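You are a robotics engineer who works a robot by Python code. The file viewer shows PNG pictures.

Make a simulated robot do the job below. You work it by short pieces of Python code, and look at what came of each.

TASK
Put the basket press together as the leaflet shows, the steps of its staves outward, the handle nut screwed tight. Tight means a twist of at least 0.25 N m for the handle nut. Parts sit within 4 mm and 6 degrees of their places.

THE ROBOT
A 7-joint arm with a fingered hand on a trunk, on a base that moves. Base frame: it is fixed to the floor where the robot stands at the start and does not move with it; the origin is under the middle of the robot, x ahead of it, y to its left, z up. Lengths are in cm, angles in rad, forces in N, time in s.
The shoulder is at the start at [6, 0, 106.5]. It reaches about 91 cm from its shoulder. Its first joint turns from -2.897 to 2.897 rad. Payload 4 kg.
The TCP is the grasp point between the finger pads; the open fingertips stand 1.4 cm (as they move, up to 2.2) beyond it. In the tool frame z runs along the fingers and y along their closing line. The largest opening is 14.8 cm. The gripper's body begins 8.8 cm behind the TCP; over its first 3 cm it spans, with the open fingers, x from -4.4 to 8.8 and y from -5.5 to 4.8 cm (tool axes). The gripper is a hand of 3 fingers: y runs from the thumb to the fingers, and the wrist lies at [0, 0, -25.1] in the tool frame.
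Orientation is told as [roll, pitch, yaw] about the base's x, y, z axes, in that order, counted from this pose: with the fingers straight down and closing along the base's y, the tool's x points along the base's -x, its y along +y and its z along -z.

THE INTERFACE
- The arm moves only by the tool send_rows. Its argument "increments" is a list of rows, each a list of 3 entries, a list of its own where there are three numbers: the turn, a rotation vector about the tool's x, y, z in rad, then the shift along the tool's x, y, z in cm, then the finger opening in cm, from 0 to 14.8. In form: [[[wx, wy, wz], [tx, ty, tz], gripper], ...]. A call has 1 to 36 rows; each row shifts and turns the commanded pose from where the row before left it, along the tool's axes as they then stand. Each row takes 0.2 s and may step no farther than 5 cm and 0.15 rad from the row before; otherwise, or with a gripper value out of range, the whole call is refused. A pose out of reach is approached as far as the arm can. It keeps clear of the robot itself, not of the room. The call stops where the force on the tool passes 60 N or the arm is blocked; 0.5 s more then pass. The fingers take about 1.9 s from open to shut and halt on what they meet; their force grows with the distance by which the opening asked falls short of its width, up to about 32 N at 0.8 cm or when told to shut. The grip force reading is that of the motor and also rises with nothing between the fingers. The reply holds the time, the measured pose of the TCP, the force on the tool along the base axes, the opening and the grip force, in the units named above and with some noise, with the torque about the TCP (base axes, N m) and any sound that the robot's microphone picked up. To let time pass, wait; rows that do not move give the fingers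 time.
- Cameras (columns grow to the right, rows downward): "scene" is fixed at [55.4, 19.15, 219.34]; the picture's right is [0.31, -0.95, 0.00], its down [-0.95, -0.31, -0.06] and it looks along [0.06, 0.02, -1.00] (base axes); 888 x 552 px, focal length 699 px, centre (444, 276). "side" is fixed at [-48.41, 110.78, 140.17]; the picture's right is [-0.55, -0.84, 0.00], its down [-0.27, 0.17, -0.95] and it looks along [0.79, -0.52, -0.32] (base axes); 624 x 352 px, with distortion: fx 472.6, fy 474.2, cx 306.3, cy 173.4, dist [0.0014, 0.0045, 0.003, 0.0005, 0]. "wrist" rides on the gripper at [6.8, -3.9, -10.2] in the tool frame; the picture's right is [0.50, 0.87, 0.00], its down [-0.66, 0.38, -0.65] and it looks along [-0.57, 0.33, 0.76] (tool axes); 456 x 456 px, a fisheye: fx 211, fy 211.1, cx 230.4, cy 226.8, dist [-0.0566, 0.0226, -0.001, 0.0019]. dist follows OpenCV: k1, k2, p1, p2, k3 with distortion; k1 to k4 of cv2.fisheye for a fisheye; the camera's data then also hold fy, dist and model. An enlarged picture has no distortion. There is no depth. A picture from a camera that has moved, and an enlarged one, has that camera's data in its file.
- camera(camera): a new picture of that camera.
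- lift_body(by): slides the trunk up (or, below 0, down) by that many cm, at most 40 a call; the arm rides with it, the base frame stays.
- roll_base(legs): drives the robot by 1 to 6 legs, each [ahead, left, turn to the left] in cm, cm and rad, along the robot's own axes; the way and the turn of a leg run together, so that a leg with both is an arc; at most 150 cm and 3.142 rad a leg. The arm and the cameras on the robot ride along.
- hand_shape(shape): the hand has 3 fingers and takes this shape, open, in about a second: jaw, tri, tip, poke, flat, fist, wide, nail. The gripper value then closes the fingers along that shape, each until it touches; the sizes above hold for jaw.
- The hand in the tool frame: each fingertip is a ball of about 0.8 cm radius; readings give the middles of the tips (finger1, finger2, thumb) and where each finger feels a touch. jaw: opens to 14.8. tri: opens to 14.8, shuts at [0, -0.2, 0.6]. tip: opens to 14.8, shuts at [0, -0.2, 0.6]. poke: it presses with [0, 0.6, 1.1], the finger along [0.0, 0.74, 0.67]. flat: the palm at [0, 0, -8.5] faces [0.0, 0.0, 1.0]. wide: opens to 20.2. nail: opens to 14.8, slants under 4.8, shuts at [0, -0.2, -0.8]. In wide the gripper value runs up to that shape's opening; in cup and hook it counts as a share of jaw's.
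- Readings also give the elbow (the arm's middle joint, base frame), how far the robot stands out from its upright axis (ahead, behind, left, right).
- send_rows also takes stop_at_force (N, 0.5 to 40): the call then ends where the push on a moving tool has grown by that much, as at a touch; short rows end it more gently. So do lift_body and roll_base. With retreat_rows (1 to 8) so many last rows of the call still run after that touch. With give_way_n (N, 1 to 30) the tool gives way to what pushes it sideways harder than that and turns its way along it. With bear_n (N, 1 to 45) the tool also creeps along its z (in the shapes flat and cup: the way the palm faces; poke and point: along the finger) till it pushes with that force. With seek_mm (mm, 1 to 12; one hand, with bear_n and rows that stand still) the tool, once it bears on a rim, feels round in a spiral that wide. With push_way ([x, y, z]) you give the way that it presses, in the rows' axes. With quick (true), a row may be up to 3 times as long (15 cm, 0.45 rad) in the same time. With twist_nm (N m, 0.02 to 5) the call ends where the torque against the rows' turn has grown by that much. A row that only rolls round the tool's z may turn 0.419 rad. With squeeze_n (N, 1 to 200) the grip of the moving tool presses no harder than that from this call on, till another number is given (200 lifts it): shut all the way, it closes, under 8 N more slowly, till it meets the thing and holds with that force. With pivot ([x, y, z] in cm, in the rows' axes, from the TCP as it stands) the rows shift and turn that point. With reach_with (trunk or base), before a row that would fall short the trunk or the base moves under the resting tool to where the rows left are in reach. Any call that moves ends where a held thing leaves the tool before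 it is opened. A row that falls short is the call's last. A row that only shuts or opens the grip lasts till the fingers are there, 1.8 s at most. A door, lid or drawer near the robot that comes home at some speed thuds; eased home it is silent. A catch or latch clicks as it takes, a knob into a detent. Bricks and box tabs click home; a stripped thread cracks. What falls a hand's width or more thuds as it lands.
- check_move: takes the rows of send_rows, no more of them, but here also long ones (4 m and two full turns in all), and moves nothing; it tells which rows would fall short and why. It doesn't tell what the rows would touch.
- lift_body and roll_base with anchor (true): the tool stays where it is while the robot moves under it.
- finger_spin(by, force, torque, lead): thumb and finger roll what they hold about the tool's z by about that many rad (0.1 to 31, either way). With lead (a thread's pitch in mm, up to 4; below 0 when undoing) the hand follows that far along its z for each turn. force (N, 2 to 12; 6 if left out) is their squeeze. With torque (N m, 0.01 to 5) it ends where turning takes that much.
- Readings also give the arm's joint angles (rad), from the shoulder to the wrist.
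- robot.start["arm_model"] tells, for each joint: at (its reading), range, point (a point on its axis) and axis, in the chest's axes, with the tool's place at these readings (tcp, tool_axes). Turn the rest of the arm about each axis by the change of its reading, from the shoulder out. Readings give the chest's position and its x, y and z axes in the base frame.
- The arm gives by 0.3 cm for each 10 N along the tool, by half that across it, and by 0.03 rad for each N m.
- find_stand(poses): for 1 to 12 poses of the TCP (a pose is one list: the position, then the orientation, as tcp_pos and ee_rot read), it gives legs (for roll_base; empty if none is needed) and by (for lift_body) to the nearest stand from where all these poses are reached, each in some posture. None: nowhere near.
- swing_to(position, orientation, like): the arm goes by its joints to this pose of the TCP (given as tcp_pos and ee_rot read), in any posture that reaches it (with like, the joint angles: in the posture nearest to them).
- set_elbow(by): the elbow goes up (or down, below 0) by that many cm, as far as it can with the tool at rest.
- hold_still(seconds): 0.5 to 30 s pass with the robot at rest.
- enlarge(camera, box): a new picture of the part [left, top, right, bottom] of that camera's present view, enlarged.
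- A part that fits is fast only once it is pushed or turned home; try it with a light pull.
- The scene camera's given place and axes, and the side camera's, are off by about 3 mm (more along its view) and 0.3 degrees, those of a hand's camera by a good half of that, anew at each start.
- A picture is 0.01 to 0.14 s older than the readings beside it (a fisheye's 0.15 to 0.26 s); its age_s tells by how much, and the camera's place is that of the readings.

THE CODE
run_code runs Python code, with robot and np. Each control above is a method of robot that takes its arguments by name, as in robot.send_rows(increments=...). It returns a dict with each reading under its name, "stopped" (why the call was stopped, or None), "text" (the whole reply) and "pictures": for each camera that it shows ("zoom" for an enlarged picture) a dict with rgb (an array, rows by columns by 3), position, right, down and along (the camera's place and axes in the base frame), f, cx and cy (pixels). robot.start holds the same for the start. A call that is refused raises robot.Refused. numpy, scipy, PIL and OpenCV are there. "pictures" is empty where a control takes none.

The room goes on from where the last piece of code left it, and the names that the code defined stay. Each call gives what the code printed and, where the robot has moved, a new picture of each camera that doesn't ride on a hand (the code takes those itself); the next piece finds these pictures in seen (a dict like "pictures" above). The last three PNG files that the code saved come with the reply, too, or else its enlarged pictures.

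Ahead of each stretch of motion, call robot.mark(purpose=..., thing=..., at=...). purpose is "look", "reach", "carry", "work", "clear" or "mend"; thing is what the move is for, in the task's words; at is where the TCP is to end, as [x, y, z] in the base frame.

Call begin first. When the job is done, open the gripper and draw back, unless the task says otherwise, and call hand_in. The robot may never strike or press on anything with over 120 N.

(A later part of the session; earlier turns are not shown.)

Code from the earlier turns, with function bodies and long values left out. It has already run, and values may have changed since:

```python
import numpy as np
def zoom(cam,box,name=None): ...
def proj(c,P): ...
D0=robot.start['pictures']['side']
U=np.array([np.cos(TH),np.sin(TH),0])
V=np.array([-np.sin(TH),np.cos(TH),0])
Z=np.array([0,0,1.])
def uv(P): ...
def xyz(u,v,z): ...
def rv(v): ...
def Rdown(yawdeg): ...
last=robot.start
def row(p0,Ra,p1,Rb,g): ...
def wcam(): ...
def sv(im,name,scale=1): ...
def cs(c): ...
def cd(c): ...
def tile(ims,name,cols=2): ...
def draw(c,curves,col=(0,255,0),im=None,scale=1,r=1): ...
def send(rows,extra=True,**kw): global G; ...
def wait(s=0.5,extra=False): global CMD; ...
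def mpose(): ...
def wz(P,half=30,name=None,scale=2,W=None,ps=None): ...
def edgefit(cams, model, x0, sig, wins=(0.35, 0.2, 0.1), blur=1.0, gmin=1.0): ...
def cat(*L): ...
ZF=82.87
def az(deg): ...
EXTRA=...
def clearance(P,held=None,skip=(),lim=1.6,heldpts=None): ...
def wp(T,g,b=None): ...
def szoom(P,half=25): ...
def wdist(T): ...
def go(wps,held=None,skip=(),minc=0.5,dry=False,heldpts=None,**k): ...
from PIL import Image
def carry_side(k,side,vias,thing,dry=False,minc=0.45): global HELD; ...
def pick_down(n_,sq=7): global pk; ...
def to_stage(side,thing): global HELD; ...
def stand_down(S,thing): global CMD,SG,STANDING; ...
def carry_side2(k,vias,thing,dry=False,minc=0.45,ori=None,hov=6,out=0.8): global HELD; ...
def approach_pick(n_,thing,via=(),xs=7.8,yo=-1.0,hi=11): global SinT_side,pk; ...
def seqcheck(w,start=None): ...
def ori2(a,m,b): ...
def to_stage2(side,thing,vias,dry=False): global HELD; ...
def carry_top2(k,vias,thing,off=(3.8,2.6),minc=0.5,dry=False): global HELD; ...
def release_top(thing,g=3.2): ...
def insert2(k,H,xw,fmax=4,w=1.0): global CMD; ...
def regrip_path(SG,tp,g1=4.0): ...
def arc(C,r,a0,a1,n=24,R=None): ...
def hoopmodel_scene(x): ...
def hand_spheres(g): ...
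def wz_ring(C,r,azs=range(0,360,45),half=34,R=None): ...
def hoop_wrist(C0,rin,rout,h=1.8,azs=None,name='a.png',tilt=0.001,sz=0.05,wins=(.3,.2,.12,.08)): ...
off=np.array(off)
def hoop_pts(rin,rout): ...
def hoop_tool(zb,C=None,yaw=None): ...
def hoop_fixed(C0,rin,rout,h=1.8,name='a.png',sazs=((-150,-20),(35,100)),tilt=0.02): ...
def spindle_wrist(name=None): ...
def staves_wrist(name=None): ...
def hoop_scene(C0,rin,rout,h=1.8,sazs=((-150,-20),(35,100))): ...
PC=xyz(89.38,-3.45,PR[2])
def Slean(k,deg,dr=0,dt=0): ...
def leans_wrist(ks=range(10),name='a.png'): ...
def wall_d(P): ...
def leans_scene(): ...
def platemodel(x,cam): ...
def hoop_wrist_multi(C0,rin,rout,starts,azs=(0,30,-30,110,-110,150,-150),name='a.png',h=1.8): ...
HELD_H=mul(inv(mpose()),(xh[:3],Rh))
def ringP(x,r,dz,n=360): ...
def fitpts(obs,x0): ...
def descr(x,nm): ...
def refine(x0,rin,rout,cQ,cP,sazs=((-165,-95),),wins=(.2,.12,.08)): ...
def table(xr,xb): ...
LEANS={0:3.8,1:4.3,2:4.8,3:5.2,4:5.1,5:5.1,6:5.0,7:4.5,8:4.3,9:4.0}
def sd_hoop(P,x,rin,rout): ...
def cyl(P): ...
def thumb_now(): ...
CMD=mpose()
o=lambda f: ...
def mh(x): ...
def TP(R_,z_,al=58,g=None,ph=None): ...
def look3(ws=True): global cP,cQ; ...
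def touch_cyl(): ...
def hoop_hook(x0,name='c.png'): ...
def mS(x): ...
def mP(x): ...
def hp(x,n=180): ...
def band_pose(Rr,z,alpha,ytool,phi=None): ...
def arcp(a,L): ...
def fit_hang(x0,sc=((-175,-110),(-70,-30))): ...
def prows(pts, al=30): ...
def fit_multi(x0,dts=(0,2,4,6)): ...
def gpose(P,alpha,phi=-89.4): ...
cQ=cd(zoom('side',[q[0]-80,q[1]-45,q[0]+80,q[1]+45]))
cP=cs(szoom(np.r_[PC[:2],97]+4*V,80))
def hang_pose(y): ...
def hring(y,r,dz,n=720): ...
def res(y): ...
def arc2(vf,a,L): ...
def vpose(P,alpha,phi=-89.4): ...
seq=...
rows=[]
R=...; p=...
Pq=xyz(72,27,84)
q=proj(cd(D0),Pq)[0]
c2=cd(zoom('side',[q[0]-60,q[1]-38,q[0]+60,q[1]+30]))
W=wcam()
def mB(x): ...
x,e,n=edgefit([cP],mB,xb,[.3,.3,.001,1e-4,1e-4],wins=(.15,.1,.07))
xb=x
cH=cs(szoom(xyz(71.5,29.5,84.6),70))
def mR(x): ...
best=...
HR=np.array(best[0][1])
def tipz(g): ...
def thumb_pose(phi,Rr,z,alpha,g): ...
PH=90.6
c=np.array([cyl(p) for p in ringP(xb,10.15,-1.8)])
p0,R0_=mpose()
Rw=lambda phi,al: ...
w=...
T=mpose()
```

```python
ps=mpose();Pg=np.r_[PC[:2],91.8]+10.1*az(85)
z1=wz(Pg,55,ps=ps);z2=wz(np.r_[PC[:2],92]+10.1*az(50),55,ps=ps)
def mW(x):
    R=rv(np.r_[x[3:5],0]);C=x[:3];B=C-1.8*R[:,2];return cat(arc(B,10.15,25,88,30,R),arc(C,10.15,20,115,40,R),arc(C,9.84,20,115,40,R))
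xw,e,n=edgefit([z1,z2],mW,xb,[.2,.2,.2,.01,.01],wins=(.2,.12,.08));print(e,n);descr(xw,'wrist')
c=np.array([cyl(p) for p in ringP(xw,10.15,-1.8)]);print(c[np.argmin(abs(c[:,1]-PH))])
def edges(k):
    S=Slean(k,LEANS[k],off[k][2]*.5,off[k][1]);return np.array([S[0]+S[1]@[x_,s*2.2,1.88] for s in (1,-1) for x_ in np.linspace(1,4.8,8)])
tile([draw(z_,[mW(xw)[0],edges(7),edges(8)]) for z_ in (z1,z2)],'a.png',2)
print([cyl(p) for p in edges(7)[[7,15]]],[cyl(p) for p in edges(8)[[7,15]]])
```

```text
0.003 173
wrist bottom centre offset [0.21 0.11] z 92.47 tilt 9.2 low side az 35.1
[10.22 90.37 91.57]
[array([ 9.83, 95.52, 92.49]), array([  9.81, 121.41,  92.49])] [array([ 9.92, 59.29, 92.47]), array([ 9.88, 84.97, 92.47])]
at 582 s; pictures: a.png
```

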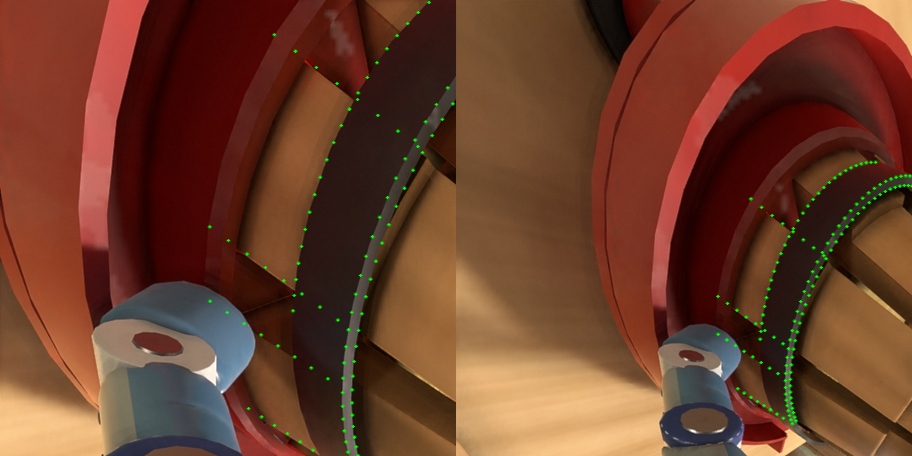

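```python
PH=90.2
pts=[(11.5,90.95),(11.0,90.72),(10.6,90.62),(10.38,90.62),(10.35,90.85),(10.35,91.15),(10.35,91.5),(10.35,91.85),(10.35,92.2),(10.35,92.55),(10.35,92.85),(10.35,93.05)]
rows=prows([(a,b,17.5) for a,b in pts],68)
robot.mark(purpose='mend',thing='black hoop',at=[float(a) for a in TP(10.35,93.05,68)[0]])
r=send(rows,stop_at_force=4);wait(0.6)
T=mpose();print([cyl(T[0]+T[1]@np.array(t)) for t in last['fingertips']],touch_cyl(),last['fingertips'])
look3()
```

```text
t 584.9 | uv [ 89.53   3.28 101.96] rot [1.186, -0.004, -2.74] F [-0.2, 0.1, 0.2] T [0.02, -0.01, 0.0] w 17.5 gf 0.0 
  tips [[8.21, 4.81, -0.14], [-8.26, 4.77, -0.3], [0.02, -9.58, -0.34]] q [-0.853, 1.566, -1.381, 0.754, 0.251, 1.62, 1.724] chest [ 26.98  -3.73 115.41] head 0.22
   at [ 89.56   3.28 101.9 ] meas-cmd [0.2  0.12 0.06] [1. 3. 6.] mrad
t 586.0 | uv [ 89.54   3.25 101.94] rot [1.186, -0.004, -2.742] F [-1.2, -0.5, 0.1] T [0.05, 0.03, -0.03] w 17.5 gf 0.1 
  >> mean force : [-0.1, 0.63, -0.34]
  >> touch : [None, None, [-0.01, -9.24, 0.38]]
[array([  9.84,  31.24, 106.37]), array([  9.56, 147.47, 106.44]), array([10.63, 89.24, 93.13])] [None, None, array([ 9.84, 89.31, 93.17])] [[8.21, 4.81, -0.14], [-8.26, 4.77, -0.3], [0.02, -9.58, -0.34]]
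at 586 s; pictures: scene, side, a.png, b.png, c.png
```

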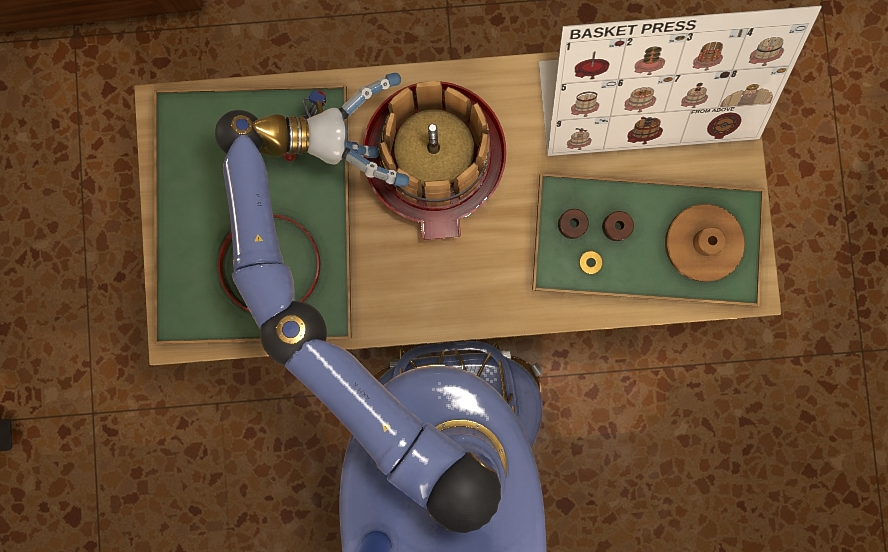

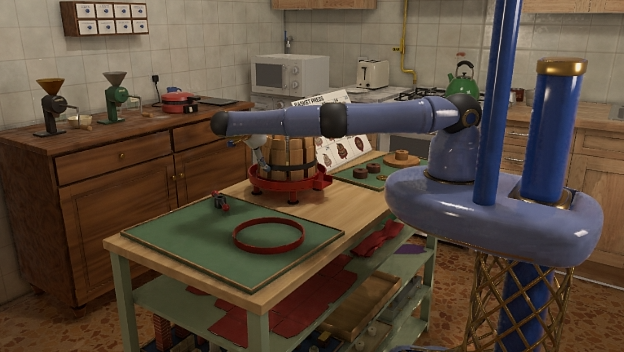

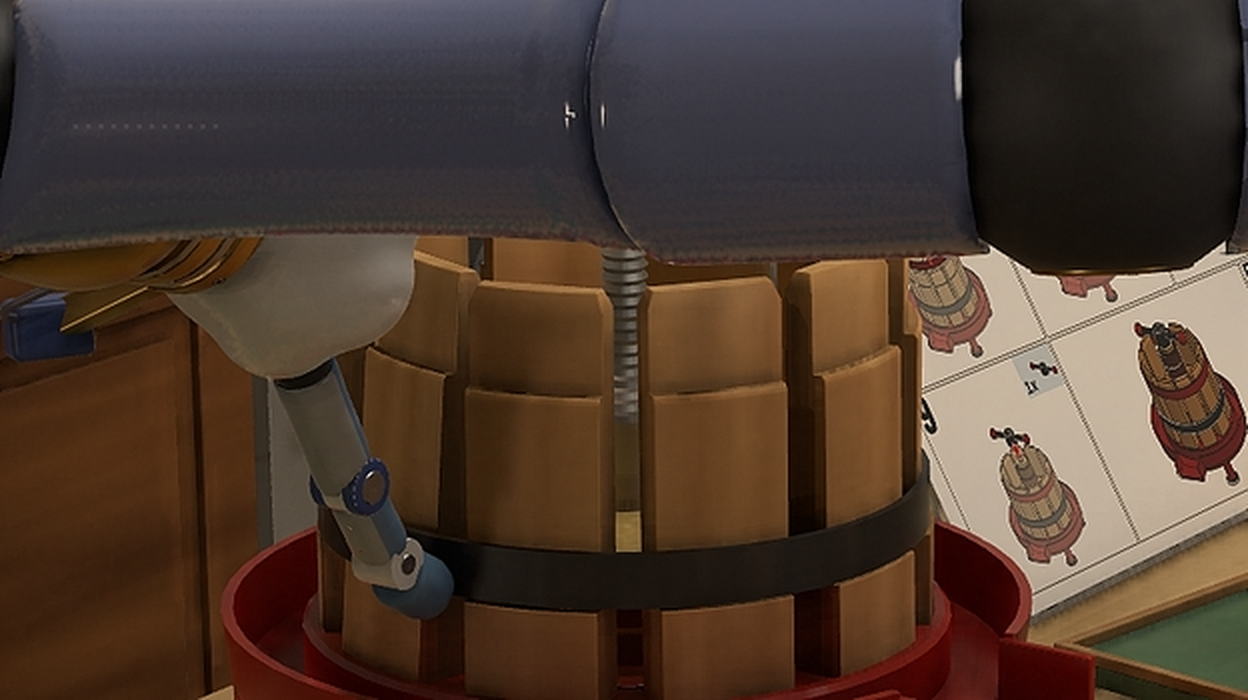

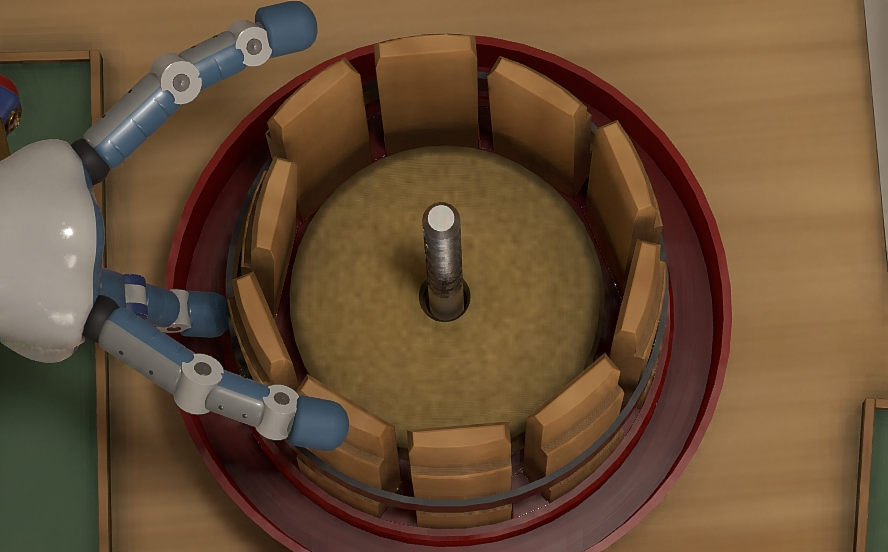

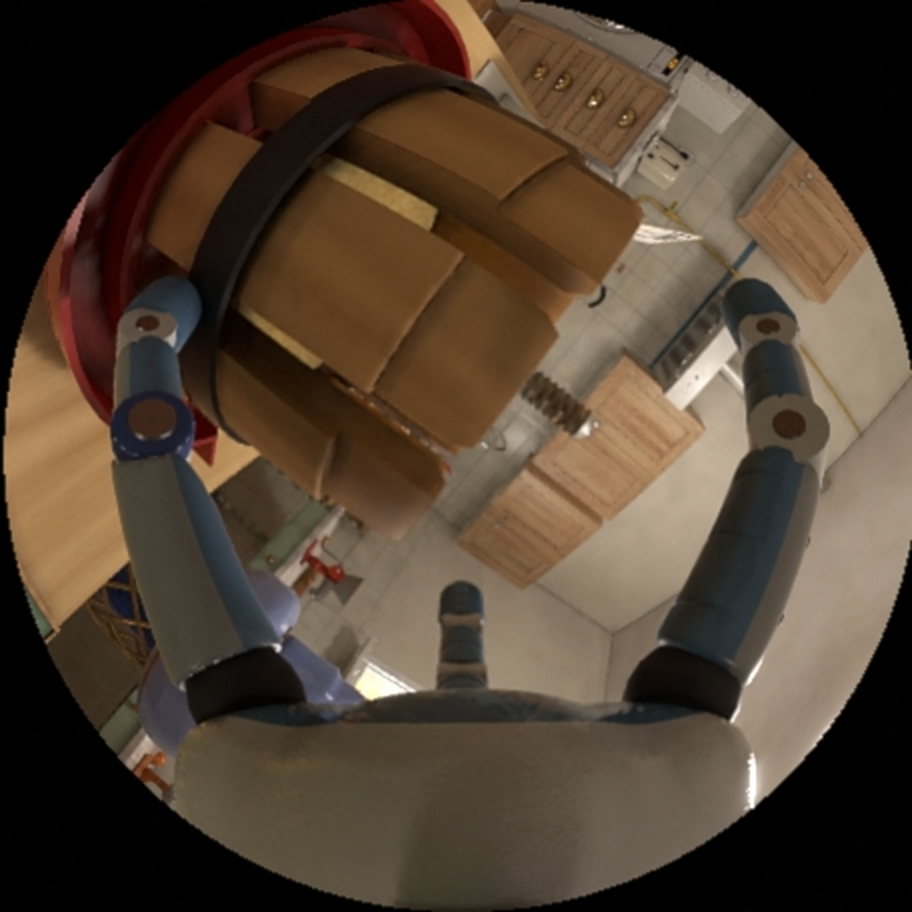

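```python
def mB(x):
    R=rv(np.r_[x[3:5],0]);C=x[:3];return cat(arc(C,9.84,160,262,50,R),arc(C,10.15,160,262,50,R))
def mBs(x):
    R=rv(np.r_[x[3:5],0]);C=x[:3];B=C-1.8*R[:,2];return cat(arc(B,10.15,108,205,50,R),arc(C,10.15,108,205,50,R))
ps=mpose();z1=wz(np.r_[PC[:2],93.6]+10*az(75),55,ps=ps);z2=wz(np.r_[PC[:2],93.6]+10*az(45),55,ps=ps)
def mW(x):
    R=rv(np.r_[x[3:5],0]);C=x[:3];B=C-1.8*R[:,2];return cat(arc(B,10.15,25,80,30,R),arc(C,10.15,20,110,40,R),arc(C,9.84,20,110,40,R))
x=np.r_[PC[:2]-0.25*V[:2],94.65,(0.03*U)[:2]]
for it in range(3):
    x,e,n=edgefit([cQ],mBs,x,[.05,.05,.3,.03,.03],wins=(.3,.2,.12,.08));x,e1,n=edgefit([cP],mB,x,[.3,.3,.001,1e-4,1e-4],wins=(.15,.08))
    x,e2,n=edgefit([z1,z2],mW,x,[.03,.03,.1,.01,.01],wins=(.3,.2,.12,.08))
print(e,e1,e2);descr(x,'black');xb=x
tile([draw(z1,[mW(x)[0]]),draw(z2,[mW(x)[0]])],'c.png',2);Image.fromarray(draw(cQ,[mBs(x)[0]])).resize((1248,700)).save('a.png');Image.fromarray(draw(cP,[mB(x)[0]])).save('b.png')
print(leans_scene())
```

```text
0.017 0.027 0.019
black bottom centre offset [ 0.12 -0.5 ] z 90.43 tilt 9.4 low side az -108.4
[-1.6, 0.7, 0.1, 0.1, -0.6, 0.9, 0.9, 0.5, 3.4, -1.6]
at 586 s; pictures: c.png, a.png, b.png
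```

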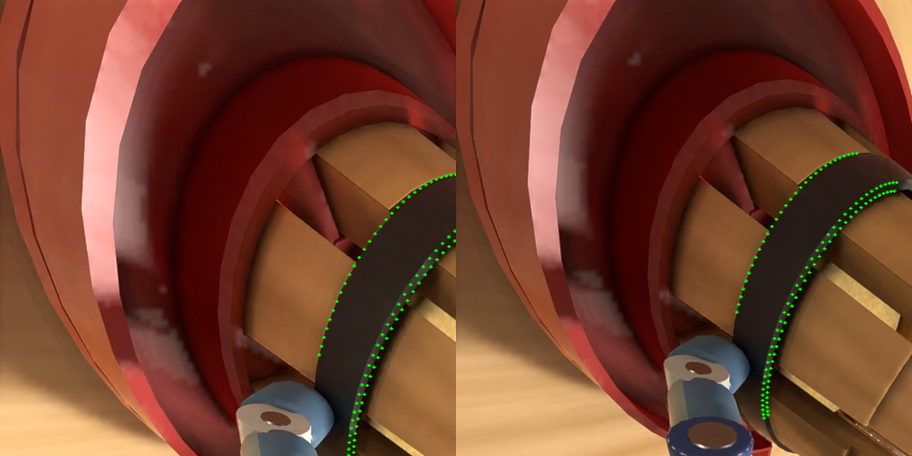

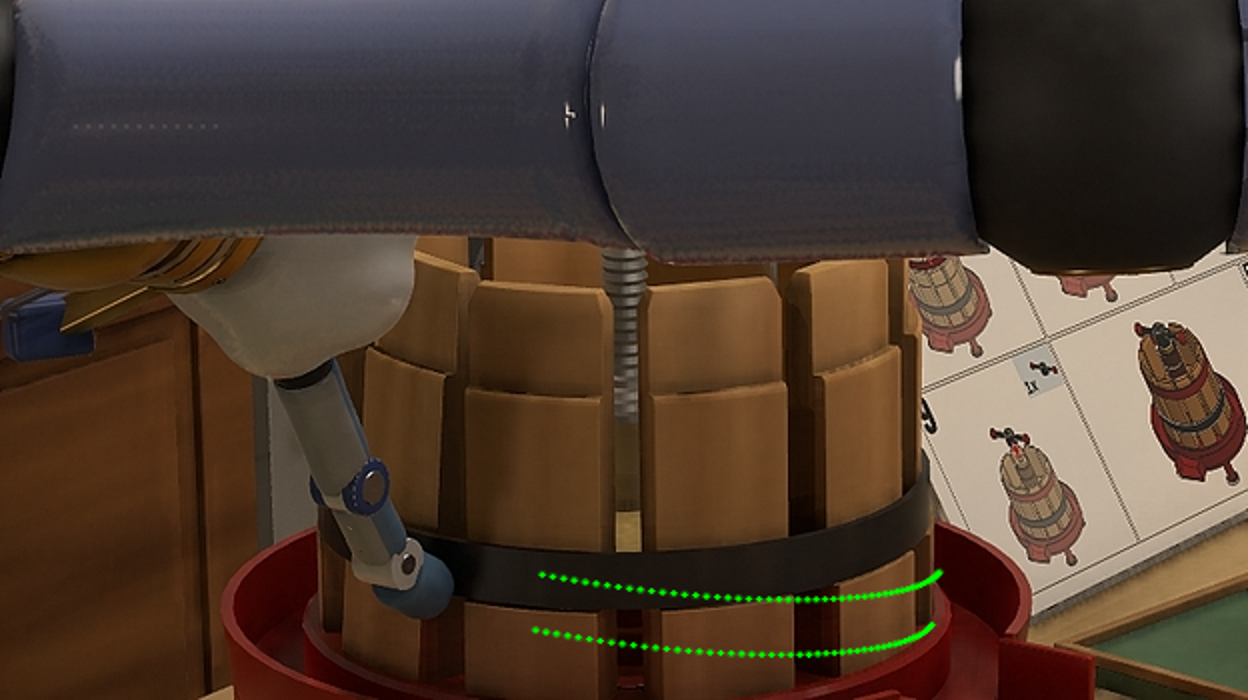

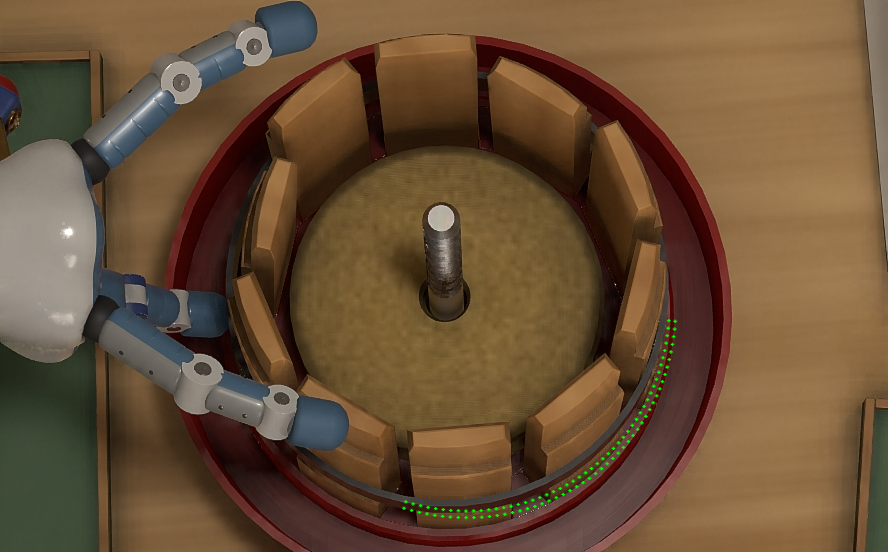

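```python
x=np.r_[PC[:2]-0.1*V[:2],94.4,0,0]
xs_,e,n=edgefit([cQ],mBs,x,[.1,.1,.2,.01,.01],wins=(.2,.12,.08));descr(xs_,'side');print(e)
xp_,e1,n=edgefit([cP],mB,xs_,[.3,.3,.001,1e-4,1e-4],wins=(.15,.1,.08));descr(xp_,'scene');print(e1)
xw,e2,n=edgefit([z1,z2],mW,xp_,[.1,.1,.1,.01,.01],wins=(.2,.12,.08));descr(xw,'wrist');print(e2)
z3=wz(np.r_[PC[:2],93.0]+10*az(68),28,ps=ps)
tile([draw(z1,[mW(xw)[0]]),z3['rgb']],'c.png',2);Image.fromarray(draw(cQ,[mBs(xs_)[0]])).resize((1248,700)).save('a.png');Image.fromarray(draw(cP,[mB(xp_)[0]])).save('b.png')
c=np.array([cyl(p) for p in ringP(xw,9.84,-1.8)]);print([c[np.argmin(abs(c[:,1]-a))] for a in (36,72,90,108)])
```

```text
side bottom centre offset [-0.06 -0.07] z 92.41 tilt 2.2 low side az -18.2
0.015
scene bottom centre offset [ 0.06 -0.06] z 92.41 tilt 2.2 low side az -18.2
0.008
wrist bottom centre offset [ 0.36 -0.18] z 92.41 tilt 1.3 low side az -131.6
0.007
[array([10.02, 36.04, 92.63]), array([ 9.78, 71.9 , 92.61]), array([ 9.66, 90.17, 92.57]), array([  9.56, 107.62,  92.52])]
at 586 s; pictures: c.png, a.png, b.png
```

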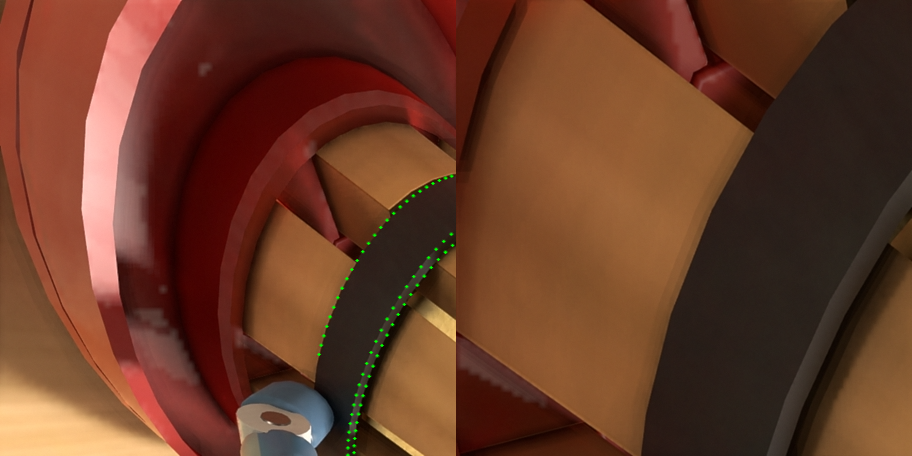

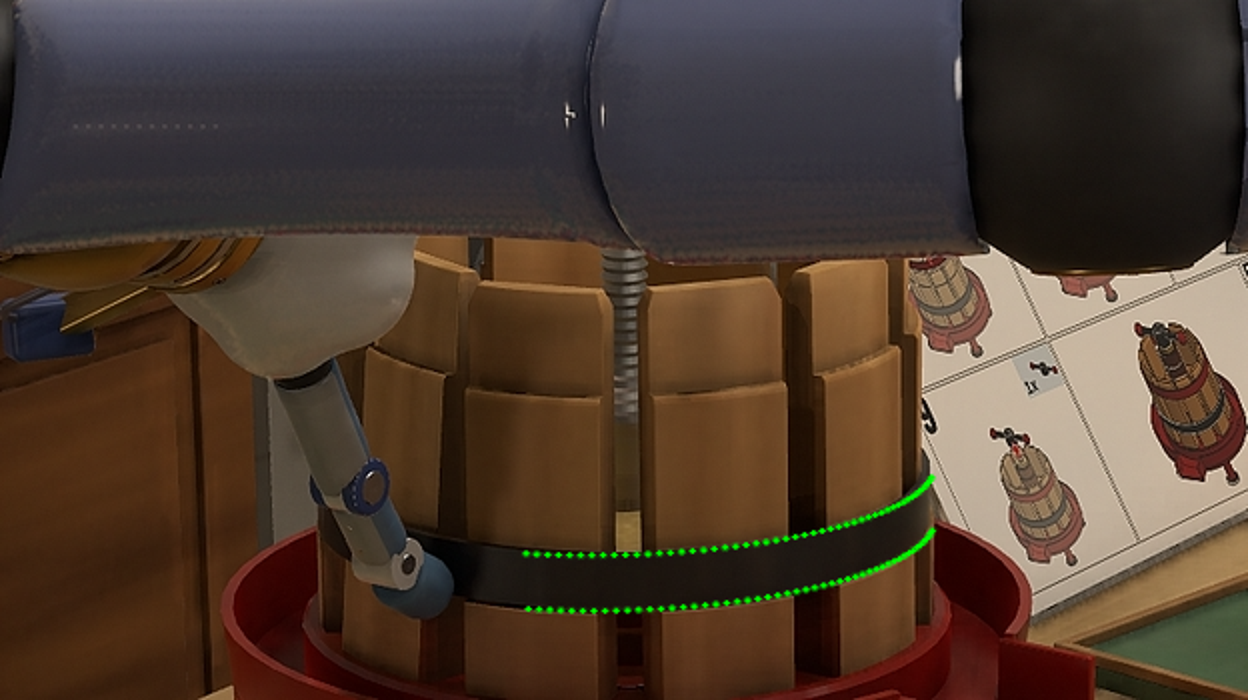

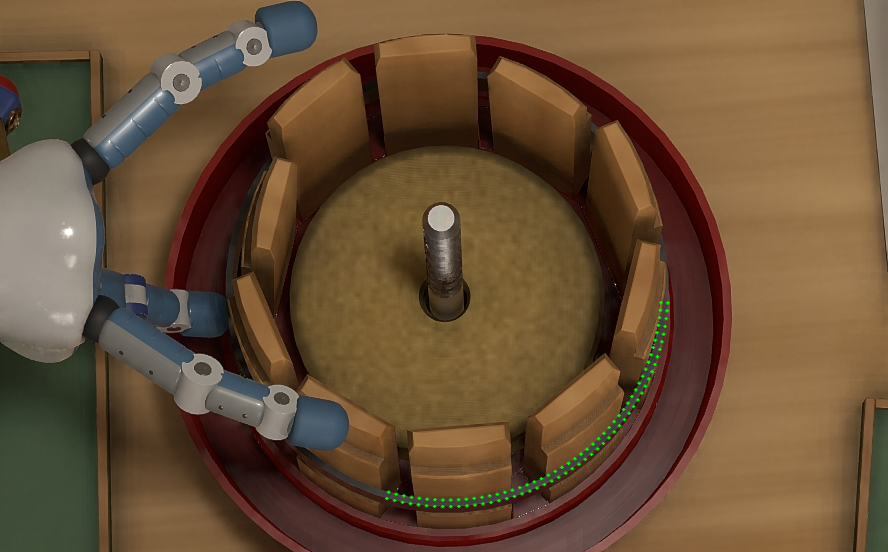

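```python
LEANS.update(dict(enumerate([0,0.5,0,0,0,0.8,0.8,0.6,3.4,0])));xb=np.r_[PC[:2]-0.12*V[:2]+0.08*U[:2],94.37,0,0]
YS=162.6;RS=Rdown(YS);Pc=np.r_[PC[:2],102.15]
w=[wp(TP(12.6,94.0,67,17.5),17.5,0.4),wp(TP(13.2,100.5,46,15.5,85),15.5,0.45),wp(TP(9.5,106.0,16,11.5,77),11.5,0.45),(Pc+2.6*Z,RS,10.0,0.4),(Pc,RS,10.0)]
print([wdist(a[:2]) for a in w])
P=go(w,speed=0.85,dry=True)
robot.mark(purpose='mend',thing='staves',at=[float(a) for a in Pc])
r=go(w,speed=0.85,minc=0.1,end_ease=3)
wait(0.5)
T=mpose();print([cyl(T[0]+T[1]@np.array(t)) for t in last['fingertips']],touch_cyl())
look3()
```

```text
[64.85, 64.67, 62.01, 58.21, 57.62]
14 rows; near: {'hand-hoopB': (-0.12, 0.02), 'hand-st7': (0.47, 0.02), 'hand-st8': (-0.15, 1.0), 'hand-st5': (0.46, 1.0), 'hand-st1': (0.48, 1.0), 'hand-st2': (1.1, 1.0), 'hand-st4': (1.08, 1.0)}
ok 14 rows
14 rows; near: {'hand-hoopB': (-0.1, 0.02), 'hand-st7': (0.48, 0.02), 'hand-st8': (-0.15, 1.0), 'hand-st1': (0.48, 1.0), 'hand-st5': (0.46, 1.0), 'hand-st2': (1.1, 1.0), 'hand-st4': (1.08, 1.0)}
Traceback (most recent call last):
  File "code215", line 7, in <module>
    r=go(w,speed=0.85,minc=0.1,end_ease=3)
  File "code78", line 6, in go
    if any(d<min(minc,c0.get(key,(9,))[0]-0.05) for key,(d,_) in c.items()) and not dry: raise RuntimeError('clearance')
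                                                                                         ^^^^^^^^^^^^^^^^^^^^^^^^^^^^^^^
RuntimeError: clearance
at 586 s; pictures: scene, side
```

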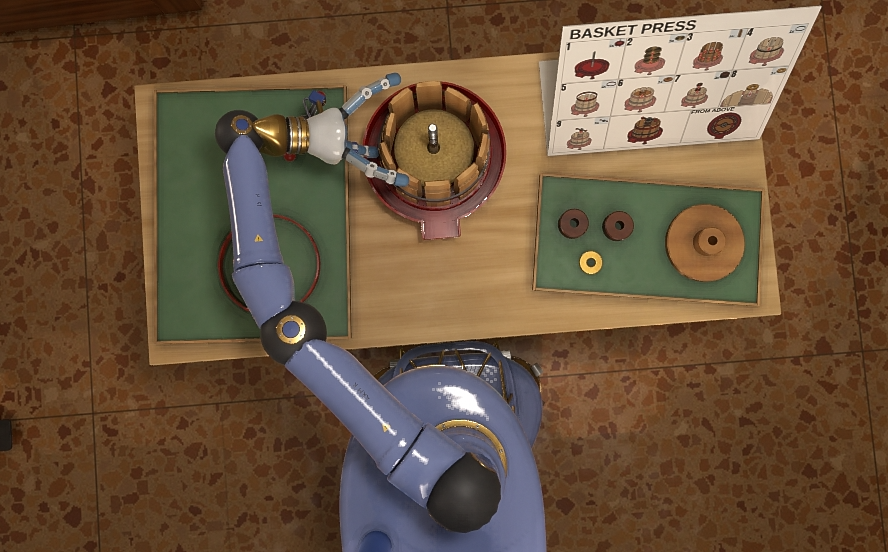

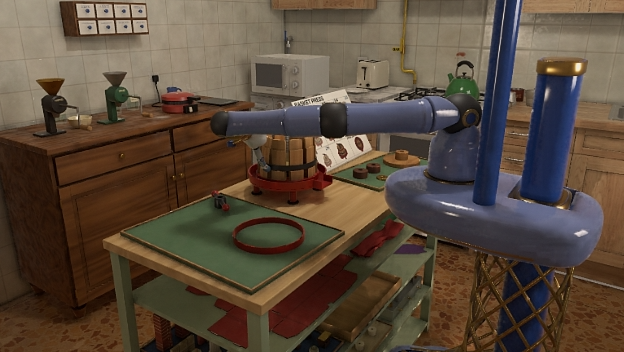

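```python
w=[wp(TP(12.6,94.0,67,17.5),17.5,0.4),wp(TP(13.2,100.5,46,15.5,85),15.5,0.45),wp(TP(9.0,106.0,16,11.0,77),11.0,0.45),(Pc+2.8*Z,RS,8.6,0.4),(Pc,RS,8.6)]
robot.mark(purpose='mend',thing='staves',at=[float(a) for a in Pc])
r=go(w,speed=0.85,minc=0.1,end_ease=3)
wait(0.5)
T=mpose();print([cyl(T[0]+T[1]@np.array(t)) for t in last['fingertips']],touch_cyl())
look3()
```

```text
14 rows; near: {'hand-hoopB': (-0.1, 0.02), 'hand-st7': (0.49, 0.02), 'hand-st8': (0.17, 1.0), 'hand-st1': (0.91, 1.0), 'hand-st5': (0.89, 1.0), 'hand-st2': (1.46, 1.0), 'hand-st4': (1.45, 1.0)}
t 589.3 | uv [ 89.39  -3.45 102.18] rot [0.0, 0.003, -3.058] F [-0.3, 0.4, 0.0] T [-0.01, 0.01, 0.01] w 8.68 gf 0.1 
  tips [[4.4, 2.5, 0.57], [-4.25, 2.51, 0.63], [-0.08, -5.17, 0.59]] q [-0.553, 1.0, -1.073, 1.276, 0.862, 1.337, 1.393] chest [ 27.   -3.7 115.6] head 0.22
   at [ 89.27  -3.52 102.19] meas-cmd [-0.11 -0.07  0.04] [-1. -3. -4.] mrad
t 589.8 | uv [ 89.42  -3.43 102.17] rot [0.002, 0.004, -3.058] F [-0.5, -0.6, 0.8] T [-0.01, -0.02, 0.03] w 8.57 gf 0.1 
  >> mean force : [0.01, -0.27, -0.01]
[array([  5.04, -48.28, 101.63]), array([   5.17, -166.81,  101.59]), array([  5.05,  72.47, 101.58])] None
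at 590 s; pictures: scene, side, a.png, b.png, c.png
```

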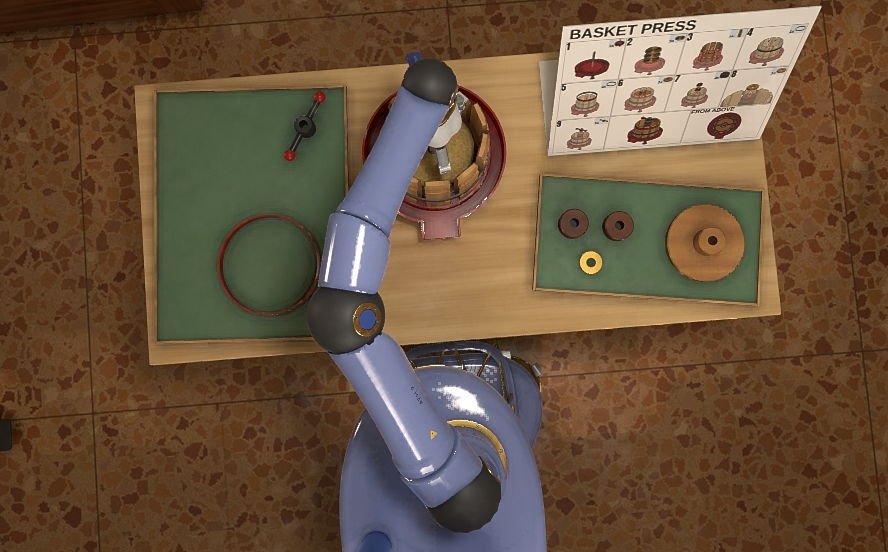

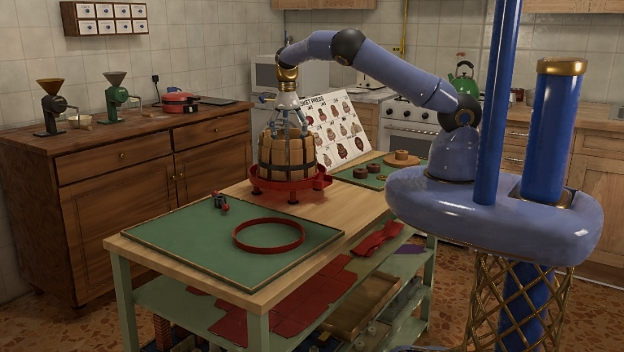

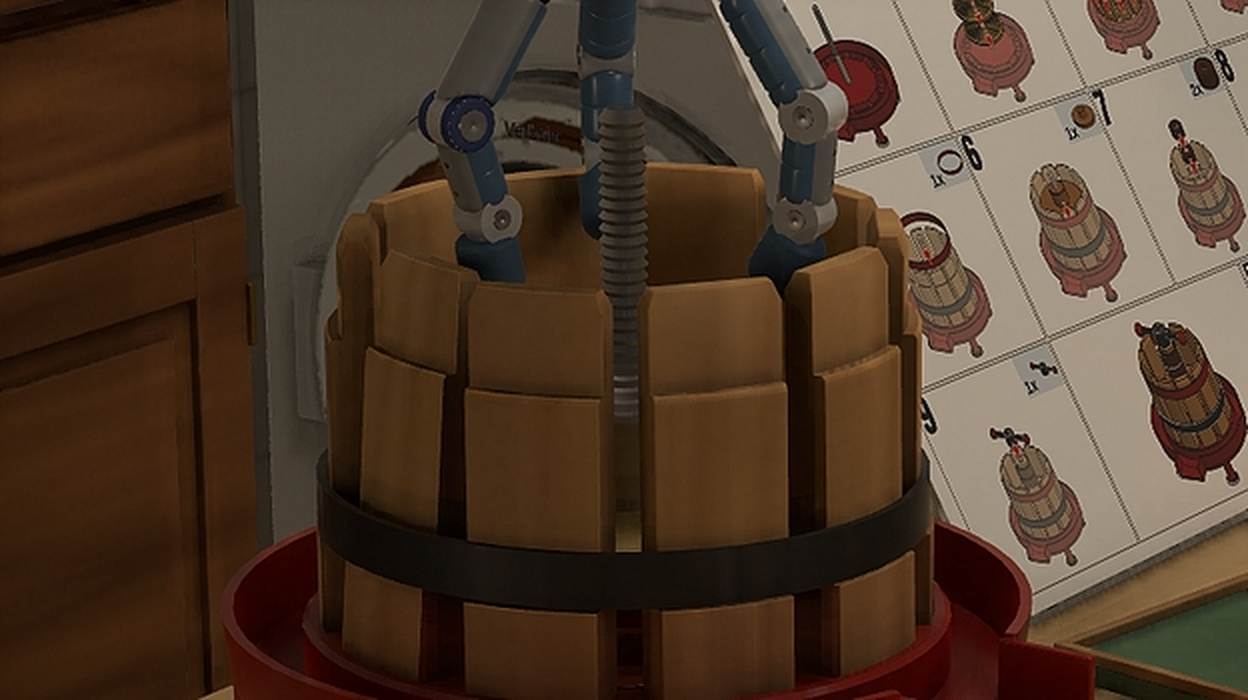

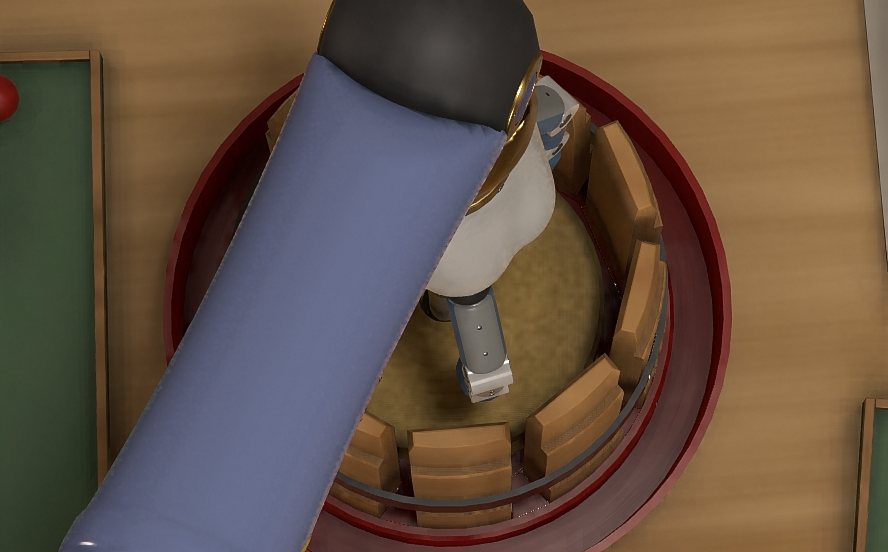

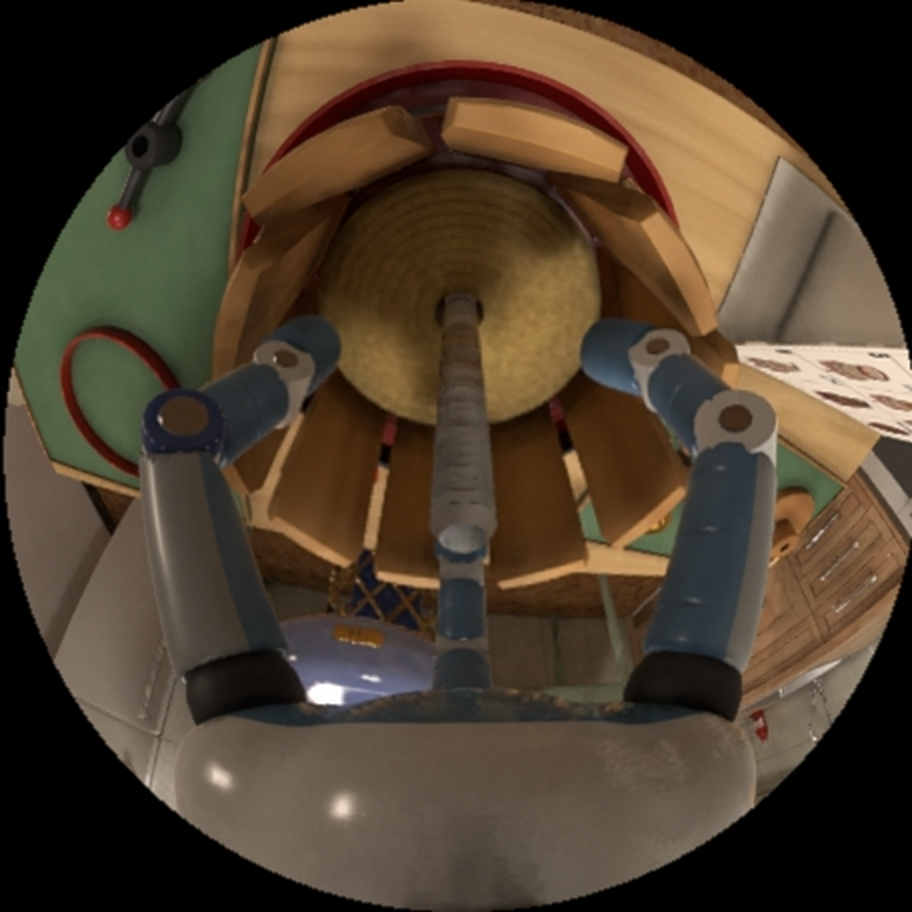

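```python
rows=[[[0,0,0],[0,0,0],g_] for g_ in (9.8,10.6,11.2,11.7,12.2,12.6,13.0,13.0)]
r=send(rows);wait(0.5)
T=mpose();print([cyl(T[0]+T[1]@np.array(t)) for t in last['fingertips']],touch_cyl(),last['gripper_width'],last['grip_force'])
look3()
x=np.r_[PC[:2],94.37,0,0]
def mBs(x):
    R=rv(np.r_[x[3:5],0]);C=x[:3];B=C-1.8*R[:,2];return cat(arc(B,10.15,50,205,70,R),arc(C,10.15,50,205,70,R))
xs_,e,n=edgefit([cQ],mBs,x,[.1,.1,.2,.01,.01],wins=(.2,.12,.08));descr(xs_,'side');print(e)
xp_,e1,n=edgefit([cP],mB,x,[.3,.3,.001,1e-4,1e-4],wins=(.15,.1,.08));descr(xp_,'scene');print(e1)
```

```text
t 593.2 | uv [ 89.41  -3.44 102.17] rot [0.002, 0.004, -3.058] F [-0.4, 0.3, -0.3] T [0.03, 0.03, -0.04] w 12.86 gf 0.1 
  tips [[6.3, 3.6, 0.53], [-6.28, 3.62, 0.59], [0.05, -7.32, 0.65]] q [-0.553, 1.0, -1.073, 1.276, 0.862, 1.337, 1.393] chest [ 27.    -3.7  115.59] head 0.22
  >> mean force : [-0.2, -0.11, 0.11]
   at [ 89.3   -3.51 102.18] meas-cmd [-0.03 -0.02  0.01] [-2. -2. -2.] mrad
t 593.8 | uv [ 89.41  -3.44 102.17] rot [0.002, 0.004, -3.058] F [-0.3, 0.5, -0.6] T [-0.02, 0.04, -0.04] w 12.86 gf 0.0 
  >> mean force : [0.32, -0.11, -0.08]
[array([  7.24, -48.18, 101.68]), array([   7.34, -167.37,  101.57]), array([  7.24,  72.44, 101.52])] None 12.86 0.0
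side bottom centre offset [-0.    0.03] z 92.6 tilt 0.5 low side az -35.3
0.012
scene bottom centre offset [0.07 0.01] z 92.57 tilt 0.0 low side az 118.9
0.003
at 594 s; pictures: scene, side, a.png, b.png, c.png
```

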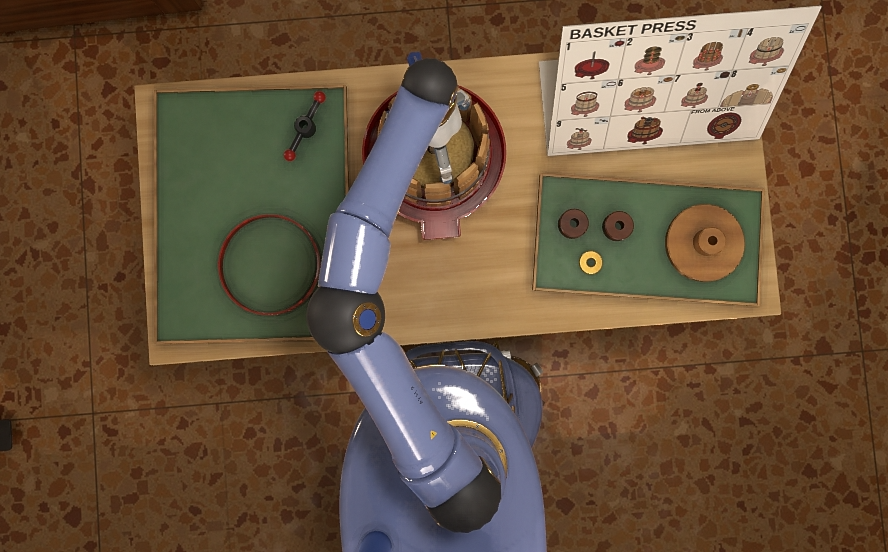

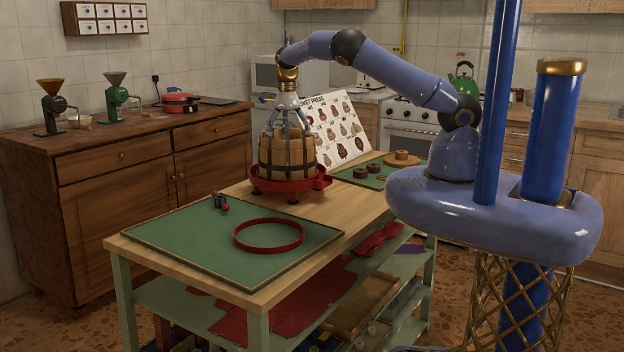

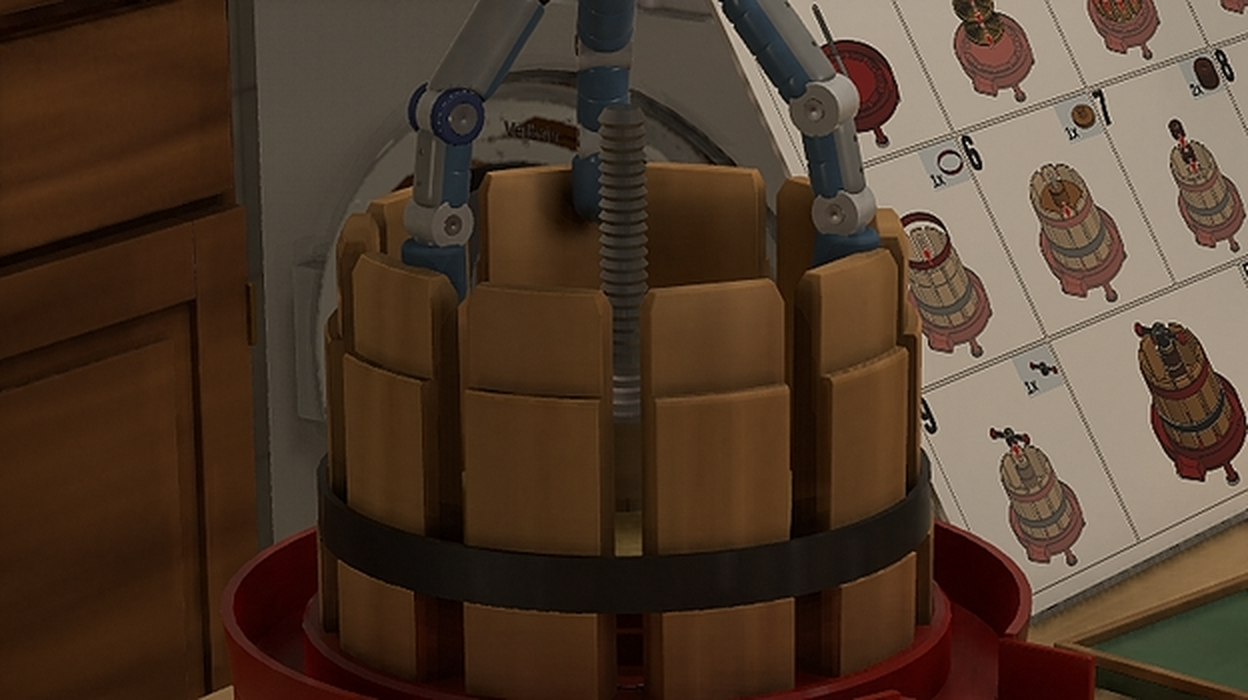

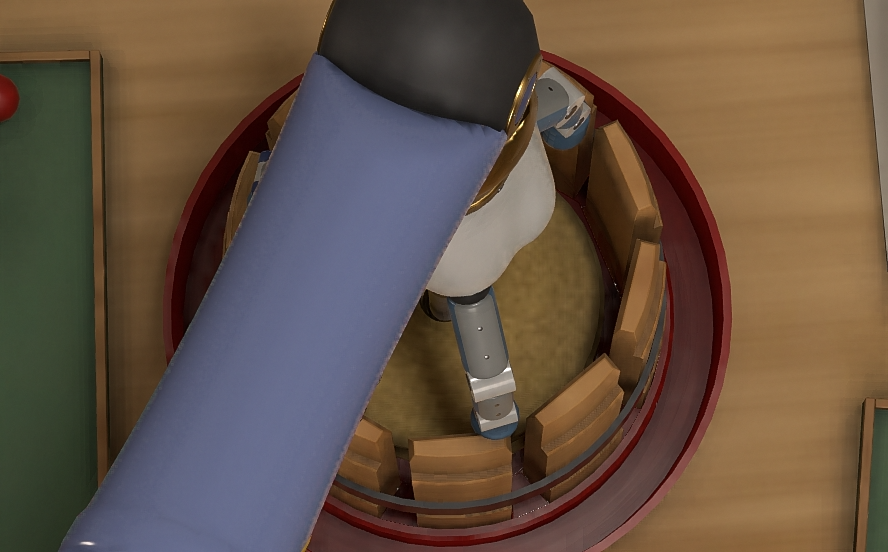

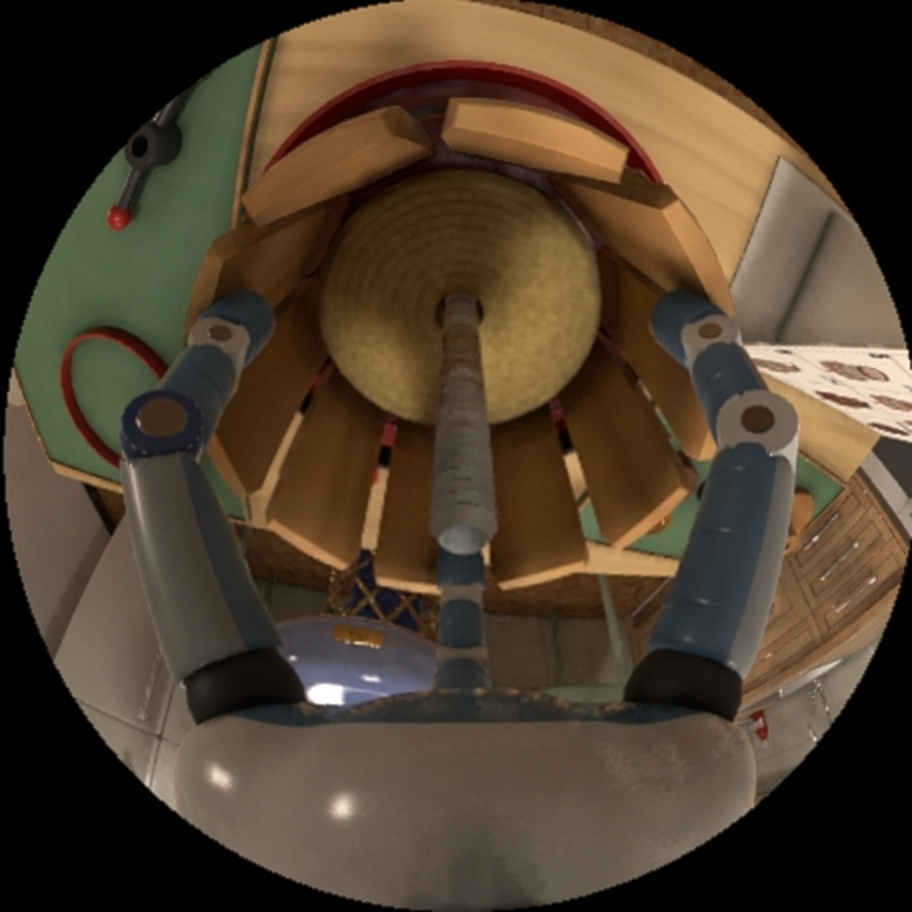

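```python
print(HELD_H)
LEANS.update({k:0 for k in range(10)});xb=np.r_[PC[:2],94.37,0,0]
cH=cs(szoom(HR,70))
def mR(x): return cat(arc(x,9.385,-60,200,70),arc(x,9.7,-60,200,70))
HR,e,n=edgefit([cH],mR,HR,[1,1,.001],wins=(.2,.12,.08));print(uv(HR),e,n)
RH=Rdown(162.6);Ph=np.r_[HR[:2],84.68]
w=[(Pc+1.6*Z,RS,11.6,0.3),(np.r_[PC[:2],109.0],RS,11.6,0.45),(xyz(78,19,107),RH,13,0.45),(Ph+7*Z,RH,14.4,0.45),(Ph,RH,14.4)]
P=go(w,speed=0.9,dry=True)
robot.mark(purpose='reach',thing='red hoop',at=[float(a) for a in Ph])
r=go(w,speed=0.9,minc=0.15,end_ease=3)
wait(0.5)
xh=hoop_wrist(HR,9.385,9.70,name='c.png')
print(uv(mpose()[0]),uv(xh[:3]-mpose()[0]))
look3(False);print(leans_scene())
```

```text
(array([ 0.08,  0.46, -0.16]), array([[ 0.13,  0.99, -0.01],
       [ 0.99, -0.13, -0.02],
       [-0.02, -0.01, -1.  ]]))
[71.17 30.09 84.67] 0.003 140
17 rows; near: {'hand-st1': (-0.24, 0.01), 'hand-st2': (0.47, 0.01), 'hand-st4': (0.49, 0.01), 'hand-st5': (-0.28, 0.01), 'hand-st8': (-0.36, 0.01), 'hand-spindle': (1.02, 0.26), 'hand-hoopR': (0.32, 1.0), 'hand-trayL': (0.46, 1.0), 'hand-table': (1.38, 1.0)}
ok 17 rows
17 rows; near: {'hand-st1': (-0.23, 0.01), 'hand-st2': (0.48, 0.01), 'hand-st4': (0.49, 0.01), 'hand-st5': (-0.28, 0.01), 'hand-st8': (-0.35, 0.01), 'hand-spindle': (0.99, 0.26), 'hand-hoopR': (0.32, 1.0), 'hand-trayL': (0.46, 1.0), 'hand-table': (1.38, 1.0)}
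t 597.5 | uv [71.24 30.09 84.81] rot [0.003, 0.0, -3.056] F [-0.5, 0.6, -0.2] T [-0.02, -0.01, 0.02] w 14.26 gf 0.1 
  tips [[6.92, 4.08, 0.59], [-6.86, 3.98, 0.64], [-0.06, -8.01, 0.55]] q [-1.33, 1.185, -0.948, 1.585, 1.114, 0.993, 1.89] chest [ 26.99  -3.69 115.57] head 0.22
   at [71.28 30.07 84.77] meas-cmd [ 0.11 -0.01  0.09] [-3.  3. -3.] mrad
t 598.0 | uv [71.26 30.06 84.85] rot [0.001, 0.0, -3.056] F [-0.2, -0.3, -1.0] T [-0.01, -0.01, -0.03] w 14.26 gf 0.0 
  >> mean force : [0.19, 0.02, 0.28]
   hoop top centre [71.28 29.8  84.7 ] tilt deg (about u,v) [0.01 0.  ] 0.005 180
[71.29 30.05 84.81] [-0.01 -0.26 -0.1 ]
[-1.7, -1.8, 0.1, 0.2, -0.5, -0.6, 0.3, 0.0, -1.0, -1.6]
at 598 s; pictures: scene, side, c.png, a.png, b.png
```

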